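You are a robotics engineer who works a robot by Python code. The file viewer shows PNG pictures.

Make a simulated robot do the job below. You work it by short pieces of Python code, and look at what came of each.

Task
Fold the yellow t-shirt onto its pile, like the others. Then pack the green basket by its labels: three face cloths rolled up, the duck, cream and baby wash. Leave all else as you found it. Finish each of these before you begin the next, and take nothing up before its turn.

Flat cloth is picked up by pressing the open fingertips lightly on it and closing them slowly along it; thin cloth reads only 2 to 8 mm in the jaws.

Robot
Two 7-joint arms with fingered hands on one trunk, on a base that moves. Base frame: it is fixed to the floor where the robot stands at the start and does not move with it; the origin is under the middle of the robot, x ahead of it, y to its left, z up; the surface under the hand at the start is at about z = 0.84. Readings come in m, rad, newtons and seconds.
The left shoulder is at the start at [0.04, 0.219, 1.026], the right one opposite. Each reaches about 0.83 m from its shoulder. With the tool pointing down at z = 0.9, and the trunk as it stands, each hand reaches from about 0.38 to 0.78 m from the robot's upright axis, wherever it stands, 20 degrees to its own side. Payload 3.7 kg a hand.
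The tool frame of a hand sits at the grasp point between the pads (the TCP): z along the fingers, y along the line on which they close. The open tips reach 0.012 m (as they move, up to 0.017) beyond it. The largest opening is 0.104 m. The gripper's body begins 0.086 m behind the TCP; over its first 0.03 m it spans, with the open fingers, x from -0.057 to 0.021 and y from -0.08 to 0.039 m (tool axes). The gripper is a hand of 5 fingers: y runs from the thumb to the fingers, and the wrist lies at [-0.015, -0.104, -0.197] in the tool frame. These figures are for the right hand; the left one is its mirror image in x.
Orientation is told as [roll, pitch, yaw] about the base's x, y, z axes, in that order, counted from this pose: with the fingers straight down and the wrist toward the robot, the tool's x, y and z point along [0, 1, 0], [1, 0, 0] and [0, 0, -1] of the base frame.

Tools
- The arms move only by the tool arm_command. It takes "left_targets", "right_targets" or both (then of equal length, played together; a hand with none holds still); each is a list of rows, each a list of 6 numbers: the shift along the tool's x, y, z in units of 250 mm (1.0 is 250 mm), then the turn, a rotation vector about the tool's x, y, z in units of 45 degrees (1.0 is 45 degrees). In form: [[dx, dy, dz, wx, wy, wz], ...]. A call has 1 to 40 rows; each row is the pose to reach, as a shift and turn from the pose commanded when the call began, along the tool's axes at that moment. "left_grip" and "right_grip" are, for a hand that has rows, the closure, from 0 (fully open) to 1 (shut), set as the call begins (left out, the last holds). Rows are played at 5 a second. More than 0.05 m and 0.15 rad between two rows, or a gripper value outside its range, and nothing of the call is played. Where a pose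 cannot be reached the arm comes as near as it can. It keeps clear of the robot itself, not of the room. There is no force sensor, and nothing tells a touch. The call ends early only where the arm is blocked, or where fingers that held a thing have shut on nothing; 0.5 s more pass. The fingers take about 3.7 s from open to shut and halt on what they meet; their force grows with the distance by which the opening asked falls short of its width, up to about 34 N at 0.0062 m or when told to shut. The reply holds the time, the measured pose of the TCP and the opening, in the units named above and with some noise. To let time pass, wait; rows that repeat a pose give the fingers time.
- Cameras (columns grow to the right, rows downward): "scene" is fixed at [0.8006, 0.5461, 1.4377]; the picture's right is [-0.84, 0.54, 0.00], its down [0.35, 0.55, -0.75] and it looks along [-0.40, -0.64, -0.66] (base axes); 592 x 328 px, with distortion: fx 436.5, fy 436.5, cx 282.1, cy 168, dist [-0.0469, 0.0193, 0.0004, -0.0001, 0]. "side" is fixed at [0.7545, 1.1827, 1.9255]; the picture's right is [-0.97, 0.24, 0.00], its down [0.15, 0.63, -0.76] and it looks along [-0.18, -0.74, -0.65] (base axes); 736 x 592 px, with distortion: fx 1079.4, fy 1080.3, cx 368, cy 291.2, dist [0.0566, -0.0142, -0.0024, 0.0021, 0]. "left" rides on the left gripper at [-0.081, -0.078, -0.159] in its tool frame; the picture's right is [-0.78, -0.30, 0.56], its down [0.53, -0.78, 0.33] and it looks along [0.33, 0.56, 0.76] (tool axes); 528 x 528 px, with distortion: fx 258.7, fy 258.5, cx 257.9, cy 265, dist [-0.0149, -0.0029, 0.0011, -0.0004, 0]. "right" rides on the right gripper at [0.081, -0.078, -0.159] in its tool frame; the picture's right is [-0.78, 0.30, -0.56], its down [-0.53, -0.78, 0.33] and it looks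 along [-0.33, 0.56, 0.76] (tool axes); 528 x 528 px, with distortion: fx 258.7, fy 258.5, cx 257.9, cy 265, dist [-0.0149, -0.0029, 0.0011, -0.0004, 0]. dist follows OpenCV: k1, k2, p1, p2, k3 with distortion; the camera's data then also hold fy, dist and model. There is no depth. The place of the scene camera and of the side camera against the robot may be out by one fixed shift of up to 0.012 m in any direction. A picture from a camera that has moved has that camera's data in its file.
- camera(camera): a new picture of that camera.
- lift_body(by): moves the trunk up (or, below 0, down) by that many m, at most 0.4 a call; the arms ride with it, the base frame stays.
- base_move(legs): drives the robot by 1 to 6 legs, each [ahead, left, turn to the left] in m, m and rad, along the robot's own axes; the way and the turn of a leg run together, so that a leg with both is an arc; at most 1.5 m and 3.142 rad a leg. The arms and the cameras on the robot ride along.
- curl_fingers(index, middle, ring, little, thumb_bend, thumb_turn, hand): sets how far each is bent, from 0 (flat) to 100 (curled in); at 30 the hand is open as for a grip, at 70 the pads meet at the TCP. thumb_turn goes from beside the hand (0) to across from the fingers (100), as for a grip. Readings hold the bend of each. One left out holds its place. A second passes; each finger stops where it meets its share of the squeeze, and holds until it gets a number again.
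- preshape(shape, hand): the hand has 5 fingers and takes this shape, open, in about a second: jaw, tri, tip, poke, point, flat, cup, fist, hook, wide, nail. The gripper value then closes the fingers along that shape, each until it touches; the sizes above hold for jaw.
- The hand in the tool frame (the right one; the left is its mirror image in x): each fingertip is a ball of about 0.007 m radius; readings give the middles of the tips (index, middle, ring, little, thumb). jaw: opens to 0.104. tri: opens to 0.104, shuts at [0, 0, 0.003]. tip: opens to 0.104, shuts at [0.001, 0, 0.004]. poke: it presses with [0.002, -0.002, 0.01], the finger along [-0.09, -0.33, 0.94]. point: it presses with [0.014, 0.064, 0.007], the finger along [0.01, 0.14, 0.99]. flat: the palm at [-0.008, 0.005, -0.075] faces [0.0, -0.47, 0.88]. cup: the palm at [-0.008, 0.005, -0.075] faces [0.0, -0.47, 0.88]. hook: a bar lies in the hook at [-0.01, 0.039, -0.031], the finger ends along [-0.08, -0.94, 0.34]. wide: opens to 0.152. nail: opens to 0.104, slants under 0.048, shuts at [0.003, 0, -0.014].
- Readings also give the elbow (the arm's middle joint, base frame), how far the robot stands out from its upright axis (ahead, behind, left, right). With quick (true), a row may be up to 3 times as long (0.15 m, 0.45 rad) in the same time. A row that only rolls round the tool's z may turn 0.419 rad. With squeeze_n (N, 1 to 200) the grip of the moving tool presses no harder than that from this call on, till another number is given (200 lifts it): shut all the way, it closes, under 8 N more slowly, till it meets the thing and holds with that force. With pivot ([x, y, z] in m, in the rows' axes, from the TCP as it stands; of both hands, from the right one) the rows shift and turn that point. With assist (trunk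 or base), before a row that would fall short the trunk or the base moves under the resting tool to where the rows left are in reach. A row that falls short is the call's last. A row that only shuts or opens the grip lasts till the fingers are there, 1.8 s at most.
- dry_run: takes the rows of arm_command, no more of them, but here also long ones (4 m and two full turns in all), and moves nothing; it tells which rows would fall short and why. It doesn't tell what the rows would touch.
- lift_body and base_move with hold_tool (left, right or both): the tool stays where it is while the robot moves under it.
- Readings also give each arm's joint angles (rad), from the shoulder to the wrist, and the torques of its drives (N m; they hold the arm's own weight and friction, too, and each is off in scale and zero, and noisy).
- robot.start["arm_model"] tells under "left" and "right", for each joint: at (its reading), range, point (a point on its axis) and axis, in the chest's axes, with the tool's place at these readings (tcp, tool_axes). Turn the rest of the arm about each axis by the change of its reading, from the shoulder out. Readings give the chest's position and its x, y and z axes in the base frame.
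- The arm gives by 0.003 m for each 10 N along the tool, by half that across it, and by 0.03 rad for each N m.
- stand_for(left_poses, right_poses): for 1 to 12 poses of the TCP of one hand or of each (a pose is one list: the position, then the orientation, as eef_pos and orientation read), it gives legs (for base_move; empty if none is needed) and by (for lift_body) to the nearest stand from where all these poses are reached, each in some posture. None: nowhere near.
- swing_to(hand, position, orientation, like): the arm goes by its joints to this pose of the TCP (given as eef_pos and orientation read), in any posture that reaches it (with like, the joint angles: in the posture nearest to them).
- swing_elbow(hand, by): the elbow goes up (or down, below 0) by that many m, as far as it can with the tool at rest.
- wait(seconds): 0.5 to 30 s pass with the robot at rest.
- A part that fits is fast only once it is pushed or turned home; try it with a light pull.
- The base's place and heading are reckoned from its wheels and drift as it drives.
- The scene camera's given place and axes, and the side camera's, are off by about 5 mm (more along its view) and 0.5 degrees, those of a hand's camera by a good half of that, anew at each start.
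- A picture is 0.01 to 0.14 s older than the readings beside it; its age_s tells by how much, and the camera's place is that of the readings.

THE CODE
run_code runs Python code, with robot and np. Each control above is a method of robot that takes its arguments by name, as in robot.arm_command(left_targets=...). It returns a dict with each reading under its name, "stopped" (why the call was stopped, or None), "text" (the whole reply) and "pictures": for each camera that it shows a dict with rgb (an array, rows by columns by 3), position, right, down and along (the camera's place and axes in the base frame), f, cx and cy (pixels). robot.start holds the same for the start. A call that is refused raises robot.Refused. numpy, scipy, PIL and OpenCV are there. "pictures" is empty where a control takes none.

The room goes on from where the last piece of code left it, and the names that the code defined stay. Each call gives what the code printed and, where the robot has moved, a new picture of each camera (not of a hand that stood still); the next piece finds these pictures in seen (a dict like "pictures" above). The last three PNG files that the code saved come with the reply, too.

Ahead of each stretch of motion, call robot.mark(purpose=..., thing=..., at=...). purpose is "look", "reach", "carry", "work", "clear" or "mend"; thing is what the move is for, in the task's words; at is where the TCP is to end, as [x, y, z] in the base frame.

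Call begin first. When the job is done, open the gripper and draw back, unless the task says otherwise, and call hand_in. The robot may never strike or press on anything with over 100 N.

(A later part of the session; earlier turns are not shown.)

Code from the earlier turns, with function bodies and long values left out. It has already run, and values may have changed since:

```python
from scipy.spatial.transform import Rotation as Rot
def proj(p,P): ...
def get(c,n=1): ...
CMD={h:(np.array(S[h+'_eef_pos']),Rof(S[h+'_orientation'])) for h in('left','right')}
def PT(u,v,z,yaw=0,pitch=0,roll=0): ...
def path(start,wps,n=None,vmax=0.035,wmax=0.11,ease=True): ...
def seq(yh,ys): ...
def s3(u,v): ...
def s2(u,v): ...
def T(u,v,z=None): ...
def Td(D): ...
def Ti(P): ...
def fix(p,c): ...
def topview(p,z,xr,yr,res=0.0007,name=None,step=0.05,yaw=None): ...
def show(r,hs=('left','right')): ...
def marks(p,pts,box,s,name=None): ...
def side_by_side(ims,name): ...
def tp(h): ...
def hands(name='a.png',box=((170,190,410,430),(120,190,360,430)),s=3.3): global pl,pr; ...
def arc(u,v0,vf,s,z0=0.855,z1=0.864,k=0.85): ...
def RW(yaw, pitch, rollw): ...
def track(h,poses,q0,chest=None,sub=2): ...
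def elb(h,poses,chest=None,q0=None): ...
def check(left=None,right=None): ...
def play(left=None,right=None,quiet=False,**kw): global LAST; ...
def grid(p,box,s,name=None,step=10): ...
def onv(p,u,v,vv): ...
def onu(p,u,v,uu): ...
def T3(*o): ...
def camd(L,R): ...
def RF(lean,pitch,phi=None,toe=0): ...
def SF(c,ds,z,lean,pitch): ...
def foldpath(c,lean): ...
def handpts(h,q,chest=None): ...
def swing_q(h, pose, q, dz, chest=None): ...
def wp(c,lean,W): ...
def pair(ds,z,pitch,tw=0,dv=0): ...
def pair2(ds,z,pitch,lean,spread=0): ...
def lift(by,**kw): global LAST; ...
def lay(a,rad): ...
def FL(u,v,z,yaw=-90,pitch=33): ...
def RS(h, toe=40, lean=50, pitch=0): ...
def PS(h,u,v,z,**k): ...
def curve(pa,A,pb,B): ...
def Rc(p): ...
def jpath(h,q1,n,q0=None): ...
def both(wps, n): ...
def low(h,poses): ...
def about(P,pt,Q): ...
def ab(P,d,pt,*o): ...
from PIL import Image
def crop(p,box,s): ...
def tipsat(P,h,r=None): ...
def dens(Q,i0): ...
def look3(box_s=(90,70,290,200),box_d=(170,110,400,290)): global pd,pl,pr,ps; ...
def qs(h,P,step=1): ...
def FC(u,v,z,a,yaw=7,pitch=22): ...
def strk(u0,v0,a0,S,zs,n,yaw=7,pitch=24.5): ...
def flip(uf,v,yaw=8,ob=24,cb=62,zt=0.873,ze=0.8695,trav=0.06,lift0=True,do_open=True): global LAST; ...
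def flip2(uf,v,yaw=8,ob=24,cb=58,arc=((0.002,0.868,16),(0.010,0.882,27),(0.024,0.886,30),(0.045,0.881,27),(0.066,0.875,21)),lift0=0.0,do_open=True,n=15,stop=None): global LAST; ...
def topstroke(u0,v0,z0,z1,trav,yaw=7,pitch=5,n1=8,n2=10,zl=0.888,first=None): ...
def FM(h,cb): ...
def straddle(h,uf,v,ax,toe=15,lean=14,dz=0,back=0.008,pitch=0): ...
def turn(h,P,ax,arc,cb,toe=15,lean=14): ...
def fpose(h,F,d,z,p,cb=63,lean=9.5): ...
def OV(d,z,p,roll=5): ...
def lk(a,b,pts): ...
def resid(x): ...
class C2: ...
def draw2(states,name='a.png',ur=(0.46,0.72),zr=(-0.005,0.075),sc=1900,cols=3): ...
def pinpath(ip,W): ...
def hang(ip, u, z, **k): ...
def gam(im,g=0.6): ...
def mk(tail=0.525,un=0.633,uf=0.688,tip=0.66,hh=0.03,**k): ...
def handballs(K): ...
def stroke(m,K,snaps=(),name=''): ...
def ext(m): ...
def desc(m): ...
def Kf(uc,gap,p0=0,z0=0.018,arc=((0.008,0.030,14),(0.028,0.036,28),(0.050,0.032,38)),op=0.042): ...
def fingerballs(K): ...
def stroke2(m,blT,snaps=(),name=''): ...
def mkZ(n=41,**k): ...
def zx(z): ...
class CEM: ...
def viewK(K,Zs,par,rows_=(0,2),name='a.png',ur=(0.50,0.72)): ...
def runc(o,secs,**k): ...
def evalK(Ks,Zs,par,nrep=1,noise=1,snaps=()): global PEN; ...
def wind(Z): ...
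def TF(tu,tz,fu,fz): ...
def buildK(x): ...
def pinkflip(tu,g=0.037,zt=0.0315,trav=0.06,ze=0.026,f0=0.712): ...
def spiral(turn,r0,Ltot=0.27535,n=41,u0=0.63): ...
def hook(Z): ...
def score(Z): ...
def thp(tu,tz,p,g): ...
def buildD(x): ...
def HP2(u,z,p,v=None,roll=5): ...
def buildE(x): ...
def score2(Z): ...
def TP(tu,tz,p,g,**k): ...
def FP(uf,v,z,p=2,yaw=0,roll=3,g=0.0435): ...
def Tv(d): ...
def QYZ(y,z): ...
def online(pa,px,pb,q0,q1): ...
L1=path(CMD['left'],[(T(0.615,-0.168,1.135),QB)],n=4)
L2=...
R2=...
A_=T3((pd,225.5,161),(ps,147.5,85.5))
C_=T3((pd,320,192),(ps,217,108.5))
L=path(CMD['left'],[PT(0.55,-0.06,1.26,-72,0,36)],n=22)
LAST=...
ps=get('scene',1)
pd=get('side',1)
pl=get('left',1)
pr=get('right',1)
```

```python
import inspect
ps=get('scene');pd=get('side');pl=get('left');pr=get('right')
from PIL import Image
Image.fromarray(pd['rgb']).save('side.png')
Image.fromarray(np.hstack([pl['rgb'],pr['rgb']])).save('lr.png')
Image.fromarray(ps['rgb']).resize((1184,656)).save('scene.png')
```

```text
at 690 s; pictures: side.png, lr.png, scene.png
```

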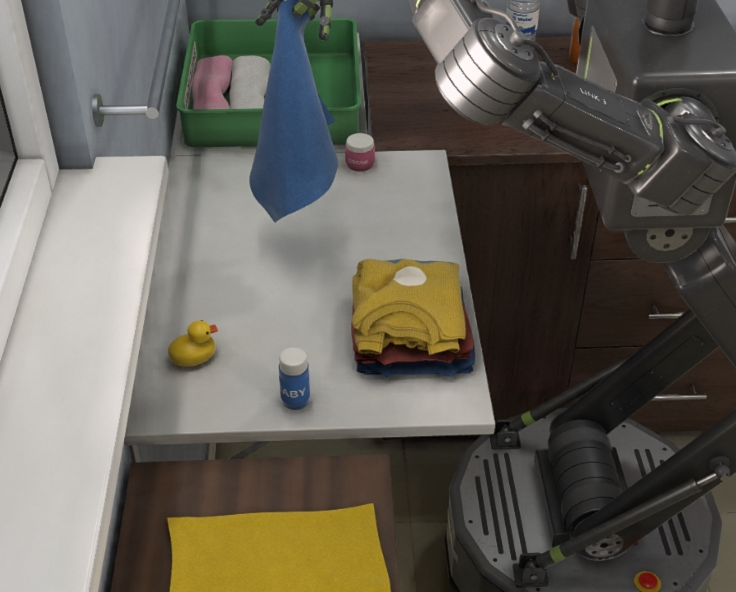

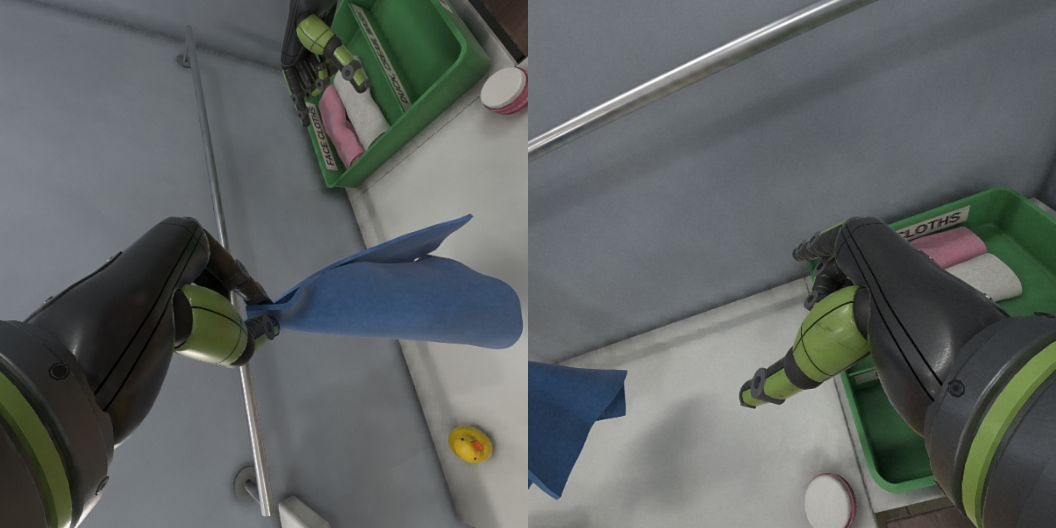

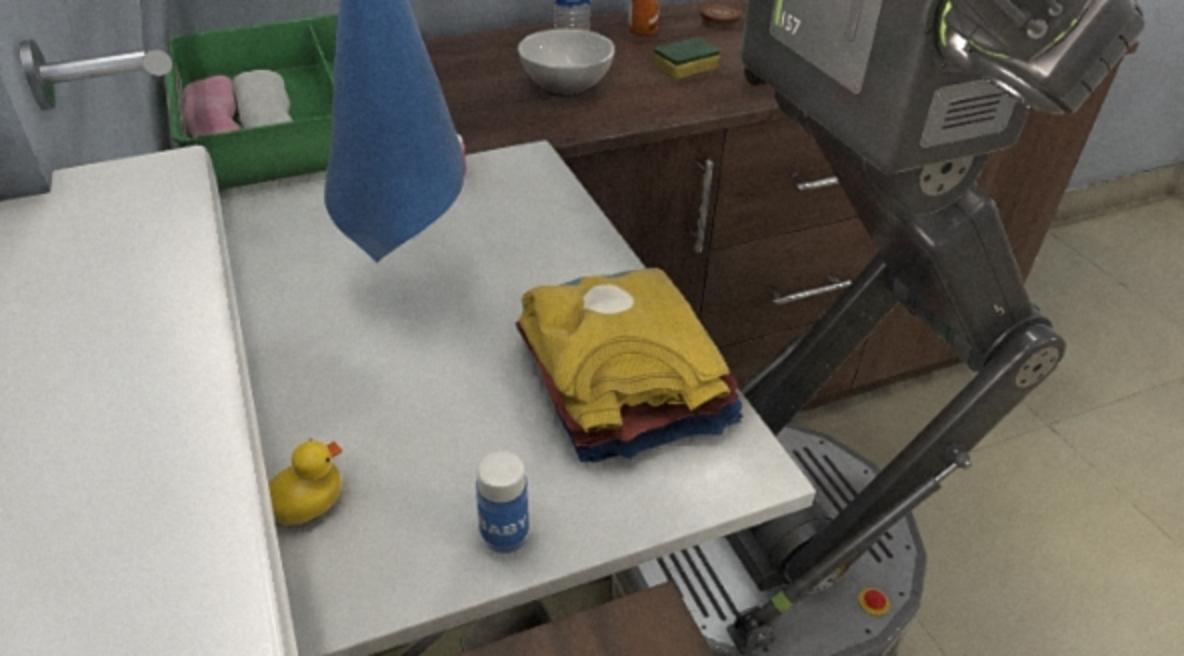

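```python
ps=get('scene',1);pd=get('side',1);pl=get('left',1);pr=get('right',1)
a=crop(pd,(230,0,370,240),4); b=crop(pl,(240,180,528,380),4); c=crop(pr,(0,340,140,528),5)
W=Image.new('RGB',(a.width+c.width,max(a.height,c.height))); W.paste(a,(0,0)); W.paste(c,(a.width,0)); W.save('a.png')
gam(b,0.7).save('b.png') if False else b.save('b.png')
print(LAST['text'])
```

```text
clock: 684.4
left_eef_pos: [0.528, -0.1633, 1.2605]
left_orientation: [0.63, -0.002, -1.449]
left_width: 0.0
left_shape: tip
left_bend: [69.0, 100.0, 100.0, 100.0, 67.0, 100.0]
left_fingertips: [[-0.0022, 0.005, 0.0045], [0.0083, -0.0023, -0.0586], [0.025, -0.0036, -0.0657], [0.037, -0.006, -0.0705], [0.0004, -0.0101, 0.0023]]
left_joint angles: [2.136, 0.255, -1.461, 1.494, 1.518, -1.194, -0.091]
left_joint torques: [8.66, 2.08, 7.17, -3.1, -0.72, 0.6, -0.25]
left_elbow: [0.3842, 0.2098, 1.3419]
right_eef_pos: [0.4931, -0.443, 1.0901]
right_orientation: [0.956, 0.002, -0.684]
right_width: 0.094
right_shape: tip
right_bend: [32.0, 91.0, 92.0, 94.0, 35.0, 98.0]
right_fingertips: [[-0.0004, 0.0548, 0.0032], [-0.0094, -0.005, -0.044], [-0.0246, -0.008, -0.0509], [-0.0362, -0.0095, -0.058], [-0.0003, -0.0588, 0.0018]]
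right_joint angles: [1.278, 1.492, -1.192, 1.899, 1.464, -0.571, 1.295]
right_joint torques: [7.77, 4.01, 6.54, -0.38, -0.06, 1.16, 0.0]
right_elbow: [0.014, -0.547, 1.1681]
trunk travel left (down, up): [-0.41, 0.061]
robot x, y, heading: [0.0326, -0.0091, -0.191]
stands out: [0.59, 0.34, 0.34, 0.6]
chest position: [0.0358, -0.0096, 1.1726]
chest axes: [[0.9815, -0.1914, -0.0018], [0.1915, 0.9815, 0.002], [0.0014, -0.0023, 1.0]]
at 693 s; pictures: a.png, b.png
```

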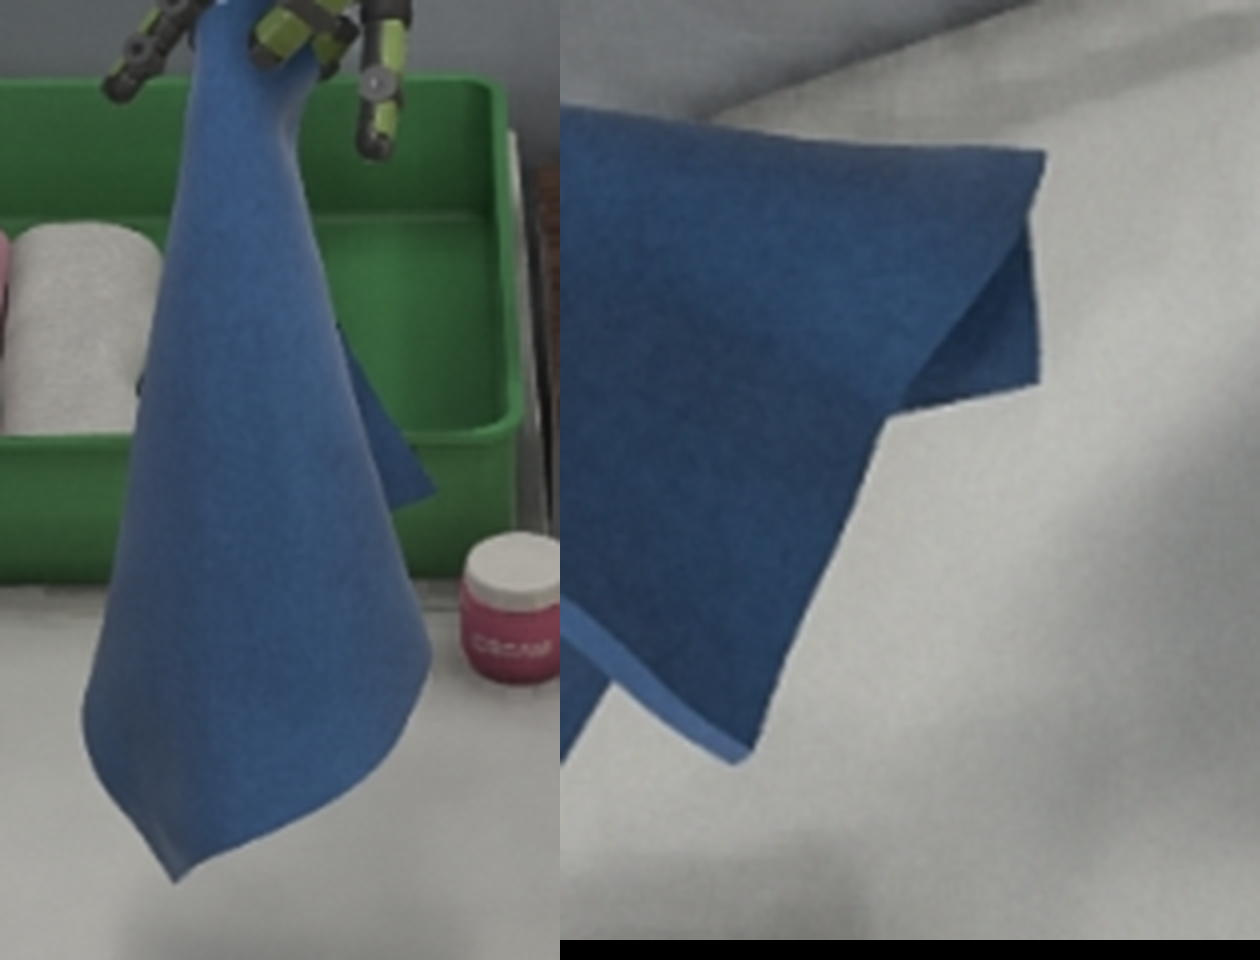

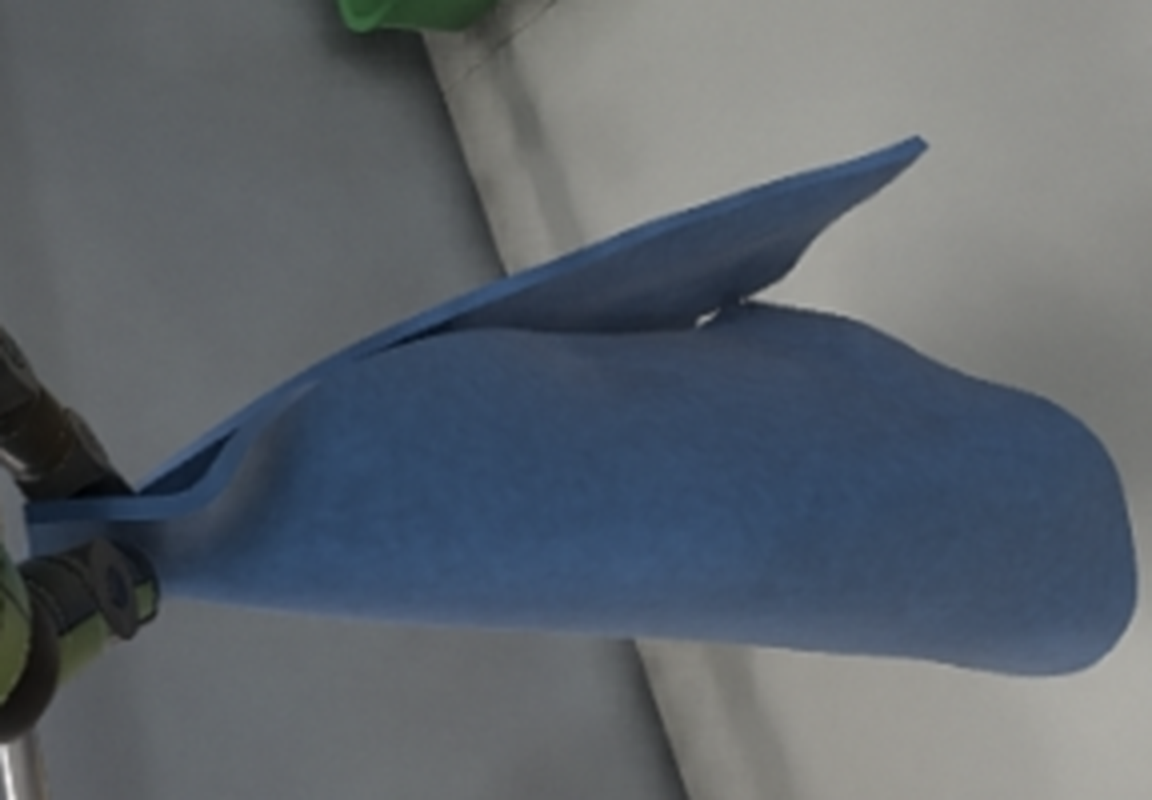

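```python
cd=(230+435/4,492/4); cl=(240+923/4,180+141/4); cr=((745-560)/5,340+757/5)
for o in [((pd,*cd),(pl,*cl)),((pd,*cd),(pr,*cr)),((pl,*cl),(pr,*cr)),((pd,*cd),(pl,*cl),(pr,*cr))]:
    P,e=T3(*o); print(P,np.round(e,4), np.linalg.norm(P-np.array([0.55,-0.06,1.26])))
K1=P
# lowest corner
print('C',T3((pd,230+175/4,882/4),(pr,(1040-560)/5,340+383/5)))
print('C2',T3((pd,230+175/4,882/4),(ps,189,131)))
print('far bend',T3((pd,230+83/4,710/4),(pr,(1045-560)/5,340+152/5)))
print(proj(pl,T(*K1)),proj(ps,T(*K1)))
# left cam: points on held edge
for h in ['left','right']:
    Q=CMD[h][1]; print(h,[Td(Q[:,i]) for i in range(3)])
print(Ti(pl['position']),Ti(pr['position']))
```

```text
[ 0.4977 -0.1201  1.0367] [0.0002 0.0002] 0.23708688280881343
[ 0.4989 -0.1177  1.0384] [0.0014 0.0014] 0.23462109879548348
[ 0.4986 -0.1194  1.0392] [0.0015 0.0015] 0.23435648060166814
[ 0.4983 -0.119   1.0383] [0.0012 0.0013 0.002 ] 0.23516968342029124
C (array([ 0.6009, -0.036 ,  0.9156]), [0.0011, 0.0011])
C2 (array([ 0.6004, -0.0166,  0.928 ]), [0.0021, 0.0021])
far bend (array([ 0.6368, -0.0756,  0.9708]), [0.0017, 0.0017])
[[470.04262462 216.44118832]] [[220.87959205  48.08801164]]
left [array([0.7694, 0.25  , 0.5878]), array([ 0.309 , -0.9511,  0.    ]), array([ 0.559 ,  0.1816, -0.809 ])]
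right [array([0.2693, 0.5064, 0.8192]), array([ 0.8829, -0.4695, -0.    ]), array([ 0.3846,  0.7233, -0.5736])]
[ 0.3759 -0.0346  1.3414] [ 0.4586 -0.3767  1.2476]
at 693 s; pictures: none, as the robot has not moved
```

```python
Lc=lambda x,y:(240+x/4,180+y/4); Rr=lambda x,y:((x-560)/5,340+y/5); Dd=lambda x,y:(230+x/4,y/4)
# edge A->B: side cam (435,492)->(340,325); left cam (923,141)->(760,190)->(600,245); right cam (745,757)->(560,612)
print('AB',online(pd,Dd(385,402),pl,Lc(923,141),Lc(760,190)),online(pd,Dd(342,328),pl,Lc(760,190),Lc(600,248)),online(pd,Dd(385,402),pr,Rr(745,757),Rr(560,612)),online(pd,Dd(342,328),pr,Rr(745,757),Rr(560,612)))
print('AB2',online(pl,Lc(760,190),pr,Rr(745,757),Rr(560,612)),online(pr,Rr(560,612),pl,Lc(923,141),Lc(760,190)))
# edge A->C
print('AC',online(pd,Dd(392,511),pr,Rr(752,750),Rr(885,420)),online(pl,Lc(825,222),pr,Rr(752,750),Rr(885,420)),online(pl,Lc(790,275),pr,Rr(752,750),Rr(885,420)),online(pl,Lc(748,298),pr,Rr(885,420),Rr(1028,210)))
print(robot.start['arm_model']['left'].keys() if isinstance(robot.start['arm_model']['left'],dict) else type(robot.start['arm_model']['left']))
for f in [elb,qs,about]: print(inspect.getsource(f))
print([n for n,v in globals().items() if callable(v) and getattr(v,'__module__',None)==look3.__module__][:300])
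```

```text
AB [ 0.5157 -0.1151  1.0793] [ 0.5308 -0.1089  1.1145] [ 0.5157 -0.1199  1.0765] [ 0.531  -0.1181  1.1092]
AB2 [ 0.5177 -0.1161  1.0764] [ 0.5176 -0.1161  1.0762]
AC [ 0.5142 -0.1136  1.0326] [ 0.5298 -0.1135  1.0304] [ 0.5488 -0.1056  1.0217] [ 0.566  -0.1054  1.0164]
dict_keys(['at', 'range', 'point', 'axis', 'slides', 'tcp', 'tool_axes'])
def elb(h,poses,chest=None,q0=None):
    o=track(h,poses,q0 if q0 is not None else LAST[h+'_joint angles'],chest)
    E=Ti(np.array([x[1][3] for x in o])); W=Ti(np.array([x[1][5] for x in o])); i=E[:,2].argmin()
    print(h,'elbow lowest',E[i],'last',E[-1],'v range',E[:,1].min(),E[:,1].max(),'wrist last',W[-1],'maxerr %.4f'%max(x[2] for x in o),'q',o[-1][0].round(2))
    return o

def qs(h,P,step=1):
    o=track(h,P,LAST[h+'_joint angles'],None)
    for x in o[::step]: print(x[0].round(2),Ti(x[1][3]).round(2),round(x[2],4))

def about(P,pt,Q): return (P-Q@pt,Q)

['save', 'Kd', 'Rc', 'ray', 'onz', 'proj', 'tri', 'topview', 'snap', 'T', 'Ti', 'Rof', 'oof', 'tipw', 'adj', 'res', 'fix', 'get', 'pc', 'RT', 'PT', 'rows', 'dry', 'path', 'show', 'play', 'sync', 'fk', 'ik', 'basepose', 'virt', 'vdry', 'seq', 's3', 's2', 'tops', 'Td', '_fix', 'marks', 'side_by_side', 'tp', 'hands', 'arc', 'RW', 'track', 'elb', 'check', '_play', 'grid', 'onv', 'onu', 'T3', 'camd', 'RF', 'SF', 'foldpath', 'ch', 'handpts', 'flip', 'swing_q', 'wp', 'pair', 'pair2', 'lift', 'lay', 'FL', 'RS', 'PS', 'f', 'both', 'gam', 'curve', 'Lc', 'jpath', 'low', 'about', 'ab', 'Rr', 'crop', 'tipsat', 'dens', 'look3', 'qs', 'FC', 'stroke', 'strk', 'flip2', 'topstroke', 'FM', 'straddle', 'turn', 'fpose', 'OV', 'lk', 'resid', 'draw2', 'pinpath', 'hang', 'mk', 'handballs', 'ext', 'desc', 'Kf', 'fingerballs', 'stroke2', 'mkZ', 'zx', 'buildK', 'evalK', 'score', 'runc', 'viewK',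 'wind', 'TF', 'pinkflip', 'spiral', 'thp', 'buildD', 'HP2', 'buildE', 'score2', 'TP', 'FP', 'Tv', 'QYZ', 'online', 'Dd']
at 693 s; pictures: none, as the robot has not moved
```

```python
print(robot.start['arm_model']['left']['range'], robot.start['arm_model']['right']['range'])
for toe,lean,u,z in [(45,85,0.57,1.09),(55,85,0.57,1.09),(65,85,0.57,1.09),(50,95,0.58,1.10),(60,95,0.58,1.10)]:
    print('--',toe,lean)
    R=path(CMD['right'],[PS('right',u,-0.13,z,toe=toe,lean=lean)])
    check(right=R)
for yaw,roll,pitch in [(-90,15,0),(-105,15,0),(-120,15,0),(-120,0,0),(-110,15,20),(-110,15,-15)]:
    print('--L',yaw,roll,pitch)
    L=path(CMD['left'],[PT(0.52,0.0,1.15,-90,0,30),PT(0.64,0.0,0.90,yaw,pitch,roll)])
    check(left=L)
```

```text
[[-1.15192, 2.96706], [-0.40143, 2.56563], [-2.56563, 2.56563], [0.03491, 2.51327], [-2.86234, 2.86234], [-2.00713, 2.00713], [-3.00197, 3.00197]] [[-1.15192, 2.96706], [-0.40143, 2.56563], [-2.56563, 2.56563], [0.03491, 2.51327], [-2.86234, 2.86234], [-2.00713, 2.00713], [-3.00197, 3.00197]]
-- 45 85
right elbow lowest [ 0.244  -0.4636  1.0493] last [ 0.244  -0.4636  1.0493] v range -0.5376 -0.4636 wrist last [ 0.3562 -0.1959  1.0922] maxerr 0.0000 q [ 0.9   0.92 -1.12  2.28 -0.21 -1.12  2.86]
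every row is in reach
-- 55 85
right elbow lowest [ 0.2717 -0.4363  1.0403] last [ 0.2717 -0.4363  1.0403] v range -0.5377 -0.4363 wrist last [ 0.3481 -0.1578  1.0922] maxerr 0.0000 q [ 0.95  0.8  -1.19  2.28 -0.28 -1.42  2.87]
every row is in reach
-- 65 85
right elbow lowest [ 0.2992 -0.4025  1.034 ] last [ 0.2992 -0.4025  1.034 ] v range -0.5378 -0.4025 wrist last [ 0.3466 -0.1188  1.0922] maxerr 0.0000 q [ 0.99  0.66 -1.26  2.25 -0.35 -1.69  2.87]
every row is in reach
-- 50 95
right elbow lowest [ 0.2488 -0.4408  1.0176] last [ 0.2488 -0.4408  1.0176] v range -0.5378 -0.4408 wrist last [ 0.3633 -0.1753  1.0678] maxerr 0.0000 q [ 0.8   0.81 -1.08  2.21 -0.47 -1.17  3.  ]
every row is in reach
-- 60 95
right elbow lowest [ 0.2755 -0.4131  1.0134] last [ 0.2755 -0.4131  1.0134] v range -0.5379 -0.4131 wrist last [ 0.3588 -0.137   1.0679] maxerr 0.0000 q [ 0.87  0.7  -1.18  2.2  -0.53 -1.45  2.98]
every row is in reach
--L -90 15 0
left elbow lowest [0.3787 0.2913 1.1207] last [0.3787 0.2913 1.1207] v range 0.2913 0.3745 wrist last [0.6035 0.1045 1.0943] maxerr 0.0000 q [ 1.39  0.3  -1.51  1.07  1.81 -0.9  -1.05]
every row is in reach
--L -105 15 0
left elbow lowest [0.3834 0.265  1.1166] last [0.3834 0.265  1.1166] v range 0.265 0.3746 wrist last [0.6318 0.1104 1.0943] maxerr 0.0000 q [ 1.38  0.22 -1.44  0.85  1.96 -1.1  -1.46]
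every row is in reach
--L -120 15 0
left elbow lowest [0.3885 0.2149 1.1223] last [0.3885 0.2149 1.1223] v range 0.2149 0.3743 wrist last [0.6607 0.1088 1.0943] maxerr 0.0000 q [ 1.4   0.06 -1.41  0.51  2.05 -1.35 -1.85]
every row is in reach
--L -120 0 0
left elbow lowest [0.3838 0.1476 1.141 ] last [0.3838 0.1476 1.141 ] v range 0.1475 0.3716 wrist last [0.67   0.0906 1.1099] maxerr 0.0339 q [ 1.46 -0.15 -1.46  0.11  2.07 -1.62 -1.83]
left hand would fall short: row 14, 15, 16 (row 14: the arm is stretched; short by 0.004 m and 0.0 rad; no clear posture reaches the last pose from here; it does with the base 0.1 m ahead and 0.0 to the left; it does with the tool turned by [0.035, -0.524, 0.0] rad about the base axes; with assist the robot looks for a place from which the rows are in reach)
--L -110 15 20
left elbow lowest [0.3712 0.2921 1.0889] last [0.3807 0.2384 1.091 ] v range 0.2384 0.3859 wrist last [0.662  0.1672 1.0468] maxerr 0.0000 q [ 1.29  0.13 -1.24  0.47  2.23 -1.33 -1.86]
every row is in reach
--L -110 15 -15
left elbow lowest [0.3901 0.2368 1.1404] last [0.3901 0.2368 1.1404] v range 0.2368 0.3716 wrist last [0.6231 0.0601 1.1147] maxerr 0.0000 q [ 1.46  0.13 -1.57  0.85  1.82 -1.15 -1.4 ]
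every row is in reach
at 699 s; pictures: scene, side
```

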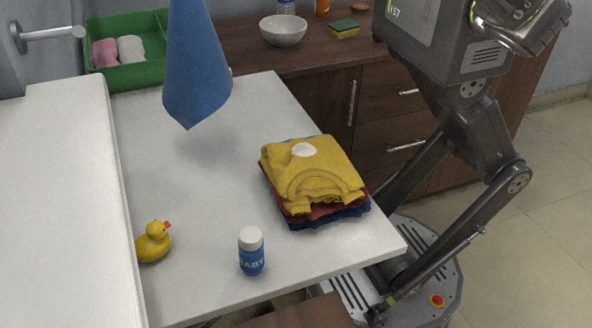

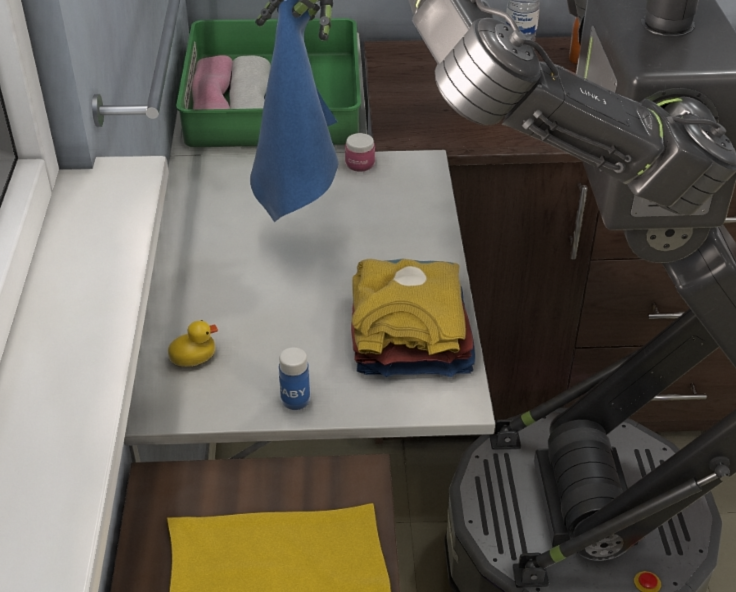

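```python
Lg=PT(0.595,-0.055,1.27,-57,0,36)
rel=Rot.from_euler('z',15,degrees=True).apply(K1-np.array([0.55,-0.06,1.26])); Ap=np.array([0.595,-0.055,1.27])+rel; print(Ap)
tp_=np.radians(63); din=np.array([np.sin(tp_),np.cos(tp_),0])
pre=Ap-0.05*din+[0,0,0.008]; print(pre)
n=18
L=path(CMD['left'],[Lg],n=12); L+= [L[-1]]*(n-12)
R=path(CMD['right'],[PS('right',0.515,-0.25,1.075,toe=42,lean=68),PS('right',*pre,toe=58,lean=82)],n=n)
print(check(L,R),camd(L,R))
for P in R[::3]+[R[-1]]: print(Ti(P[0]),Ti(P[0]+P[1]@[0,-0.03,0]))
```

```text
[ 0.56033196 -0.12537057  1.0483    ]
[ 0.51578163 -0.14807009  1.0563    ]
left elbow lowest [0.3379 0.2732 1.3425] last [0.3371 0.2326 1.3527] v range 0.2326 0.2732 wrist last [ 0.4511 -0.0239  1.4384] maxerr 0.0000 q [ 2.17  0.12 -1.54  1.25  1.45 -1.26  0.02]
right elbow lowest [ 0.2569 -0.4546  1.0504] last [ 0.2569 -0.4546  1.0504] v range -0.5407 -0.4546 wrist last [ 0.293  -0.164   1.0689] maxerr 0.0000 q [ 0.96  0.88 -1.4   2.44 -0.37 -1.61  2.97]
every row is in reach
True [0.35 0.34 0.33 0.32 0.3  0.29 0.28 0.27 0.26 0.25 0.24 0.23 0.23 0.23
 0.22 0.22 0.22 0.22]
[ 0.5625 -0.3316  1.0887] [ 0.5363 -0.3169  1.0886]
[ 0.5405 -0.3042  1.0842] [ 0.5156 -0.2876  1.084 ]
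[ 0.5213 -0.2705  1.0785] [ 0.498  -0.2517  1.0784]
[ 0.5118 -0.2322  1.0719] [ 0.4905 -0.211   1.0717]
[ 0.5087 -0.196   1.0654] [ 0.4896 -0.1728  1.0651]
[ 0.5113 -0.1658  1.0597] [ 0.4942 -0.1411  1.0595]
[ 0.5158 -0.1481  1.0563] [ 0.4999 -0.1226  1.0563]
at 701 s; pictures: scene, side
```

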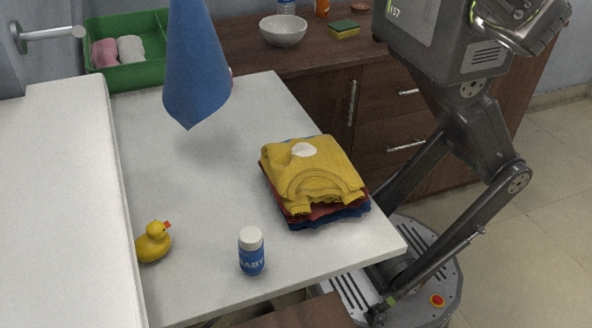

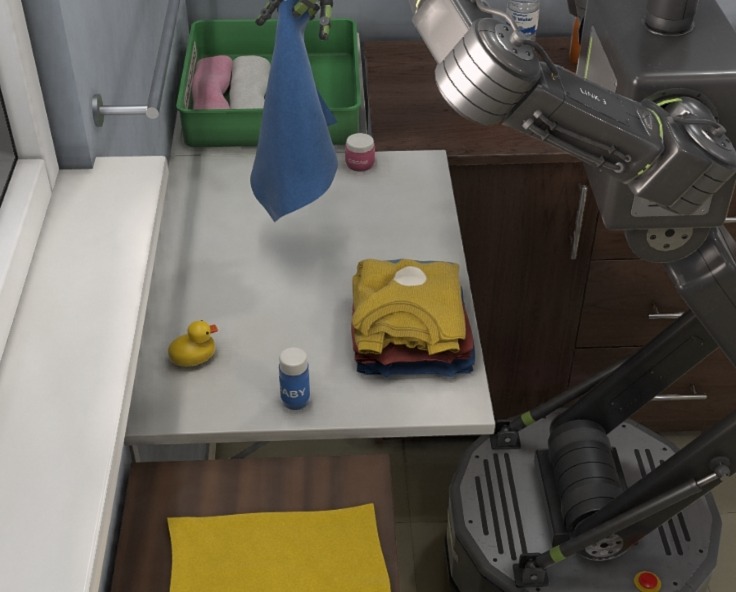

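```python
robot.mark(purpose='reach',thing='blue face cloth',at=list(T(*(Ap+0.02*din))))
R=path(CMD['right'],[PS('right',0.52,-0.25,1.075,toe=42,lean=66),PS('right',*(pre+[0.005,0,0]),toe=57,lean=79)],n=n)
r=play(L,R,right_grip=0.5,squeeze_n=200)
look3((110,0,310,150),(220,0,400,240))
```

```text
left T [ 0.5949 -0.0539  1.2705] err [-0.0001  0.0011  0.0005] ang [-0.1  0.   0.2] w 0.0 elbow [0.3365 0.2358 1.3522] 
   q [2.166, 0.115, -1.529, 1.253, 1.442, -1.274, 0.024] tau [9.43, 3.42, 6.45, -2.95, -0.85, 0.52, -0.25] 
   idx [-0.0022, 0.005, 0.0045] [ 0.5984 -0.0577  1.2656] th [0.0004, -0.0101, 0.0023] [ 0.5908 -0.0446  1.2689] [70.0, 100.0, 100.0, 100.0, 67.0, 100.0]
right T [ 0.5216 -0.1464  1.0566] err [0.0008 0.0017 0.0003] ang [ 0.2 -0.1 -0.1] w 0.0514 elbow [ 0.2501 -0.4506  1.0422] 
   q [0.899, 0.878, -1.272, 2.445, -0.3, -1.573, 2.866] tau [8.69, 3.02, 4.39, 2.44, -1.2, 0.17, -0.01] 
   idx [-0.0007, 0.0332, 0.0036] [ 0.5424 -0.1724  1.0552] th [0.0, -0.034, 0.0033] [ 0.5058 -0.1161  1.056 ] [50.0, 93.0, 95.0, 96.0, 50.0, 100.0]
at 707 s; pictures: scene, right, left, side, h.png, s.png
```

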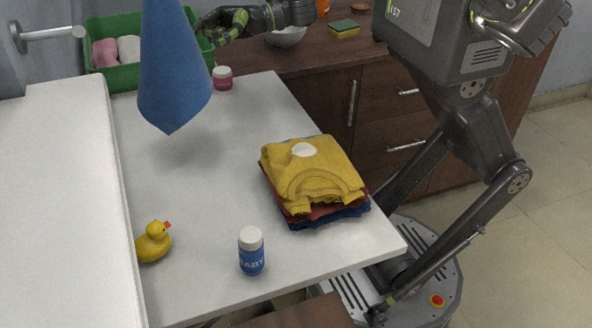

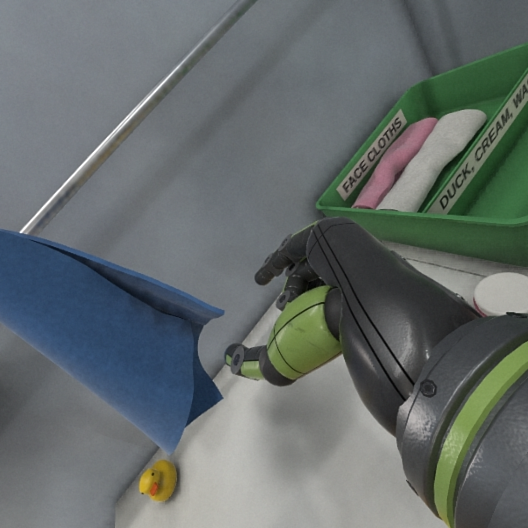

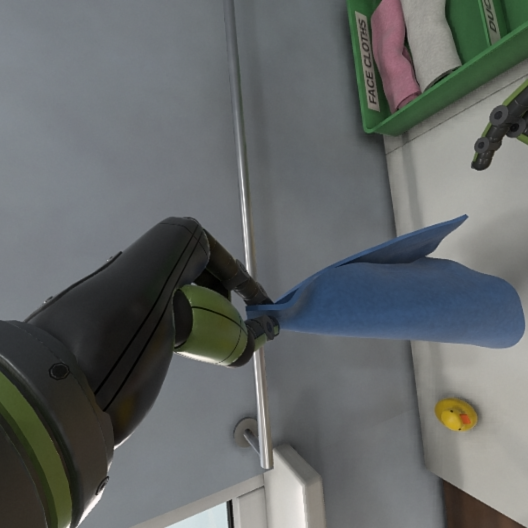

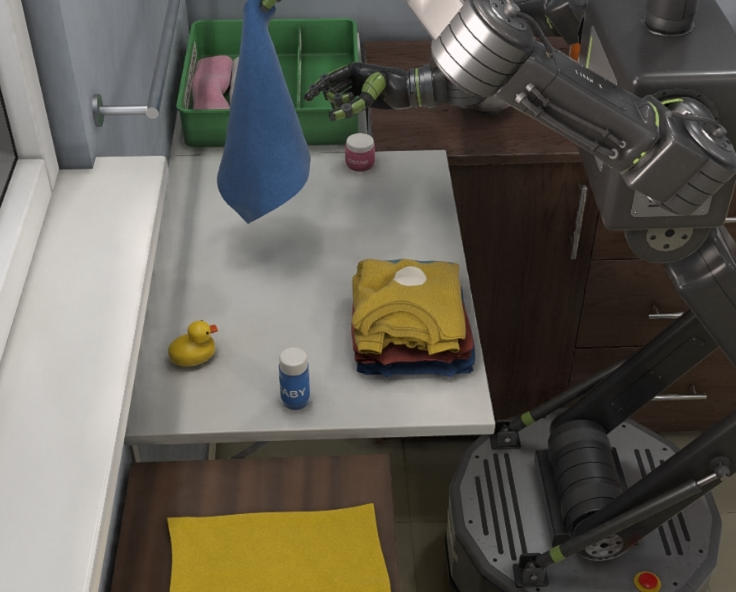

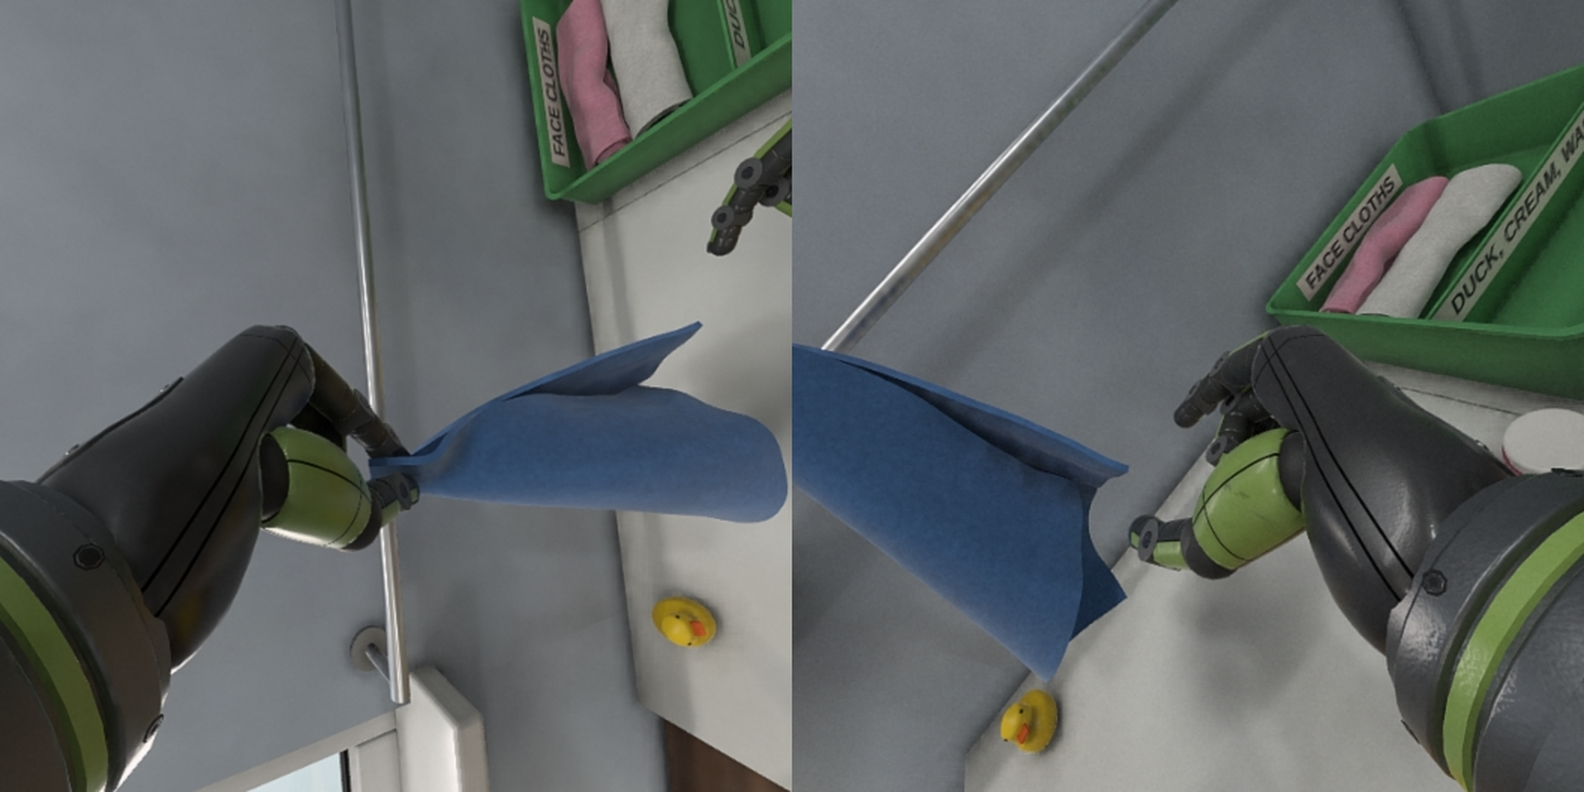

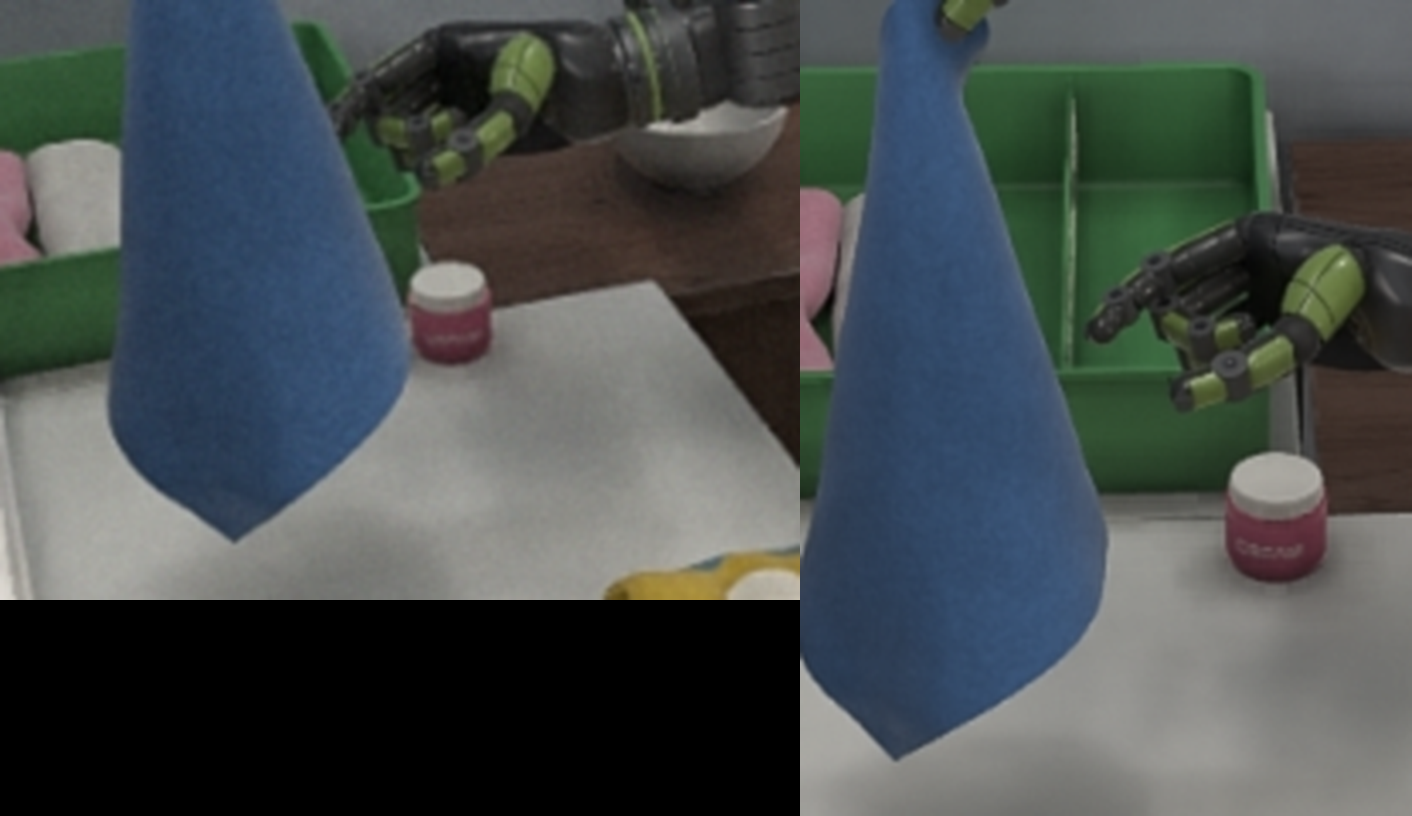

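```python
out=[]
for k in range(3):
    pl=get('left',1); pr=get('right',1)
    out.append((pl,pr))
a=[crop(p[1],(130,260,300,430),3) for p in out]; b=[crop(p[0],(350,160,520,330),3) for p in out]
W=Image.new('RGB',(510*3,1020))
for i in range(3): W.paste(a[i],(510*i,0)); W.paste(b[i],(510*i,510))
W.save('a.png')
A1,e=T3((pl,466.7,216),(pr,224,312.7)); print(A1,e)
```

```text
[ 0.5615 -0.1256  1.0515] [0.0012, 0.0012]
at 707 s; pictures: a.png
```

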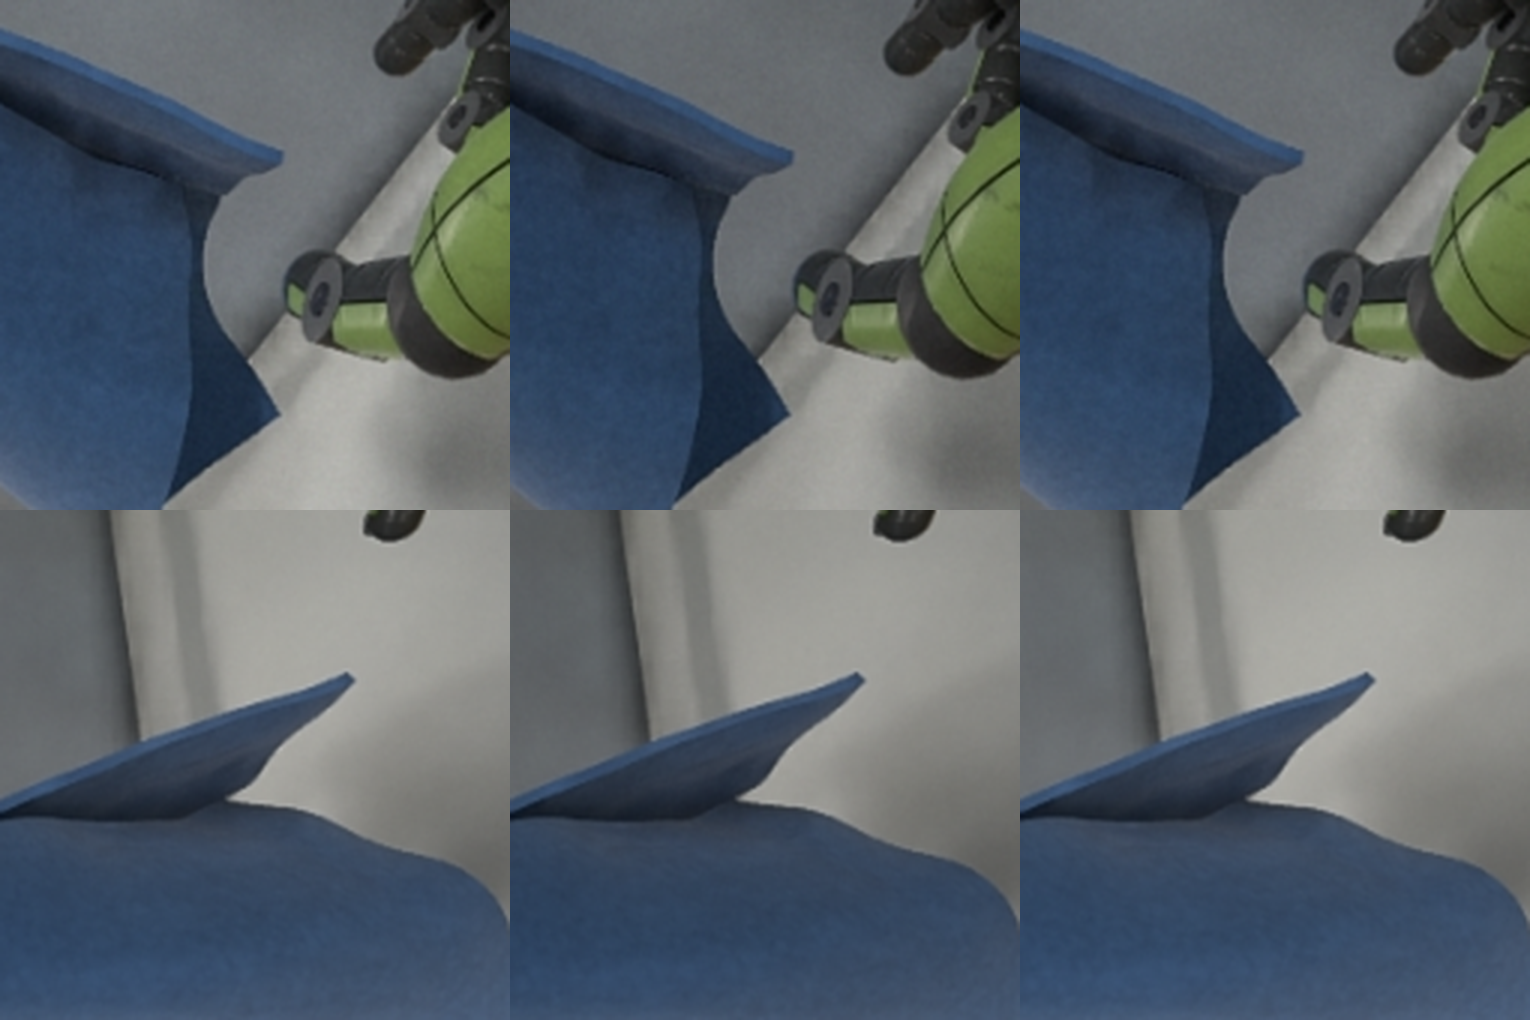

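```python
G=PS('right',0.578,-0.1205,1.061,toe=60,lean=84)
robot.mark(purpose='reach',thing='blue face cloth',at=list(G[0]))
R=path(CMD['right'],[G],n=8)
r=play(right=R,right_grip=0.68,squeeze_n=200)
pl=get('left',1); pr=get('right',1); pd=get('side',1)
W=Image.new('RGB',(1700,850)); W.paste(crop(pr,(160,220,330,390),5),(0,0)); W.paste(crop(pl,(358,140,528,310),5),(850,0)); W.save('a.png')
```

```text
right T [ 0.5788 -0.1187  1.0613] err [0.0008 0.0018 0.0003] ang [-0.1  0.4  0.1] w 0.0329 elbow [ 0.2617 -0.3912  0.9809] 
   q [0.731, 0.625, -1.03, 2.21, -0.431, -1.464, 2.716] tau [10.81, 2.71, 4.15, 3.4, -1.17, 0.49, 0.04] 
   idx [-0.0001, 0.0241, 0.0044] [ 0.5946 -0.1374  1.0607] th [-0.0001, -0.0245, 0.0025] [ 0.5686 -0.0962  1.0609] [57.0, 93.0, 95.0, 96.0, 58.0, 100.0]
at 709 s; pictures: scene, right, side, a.png
```

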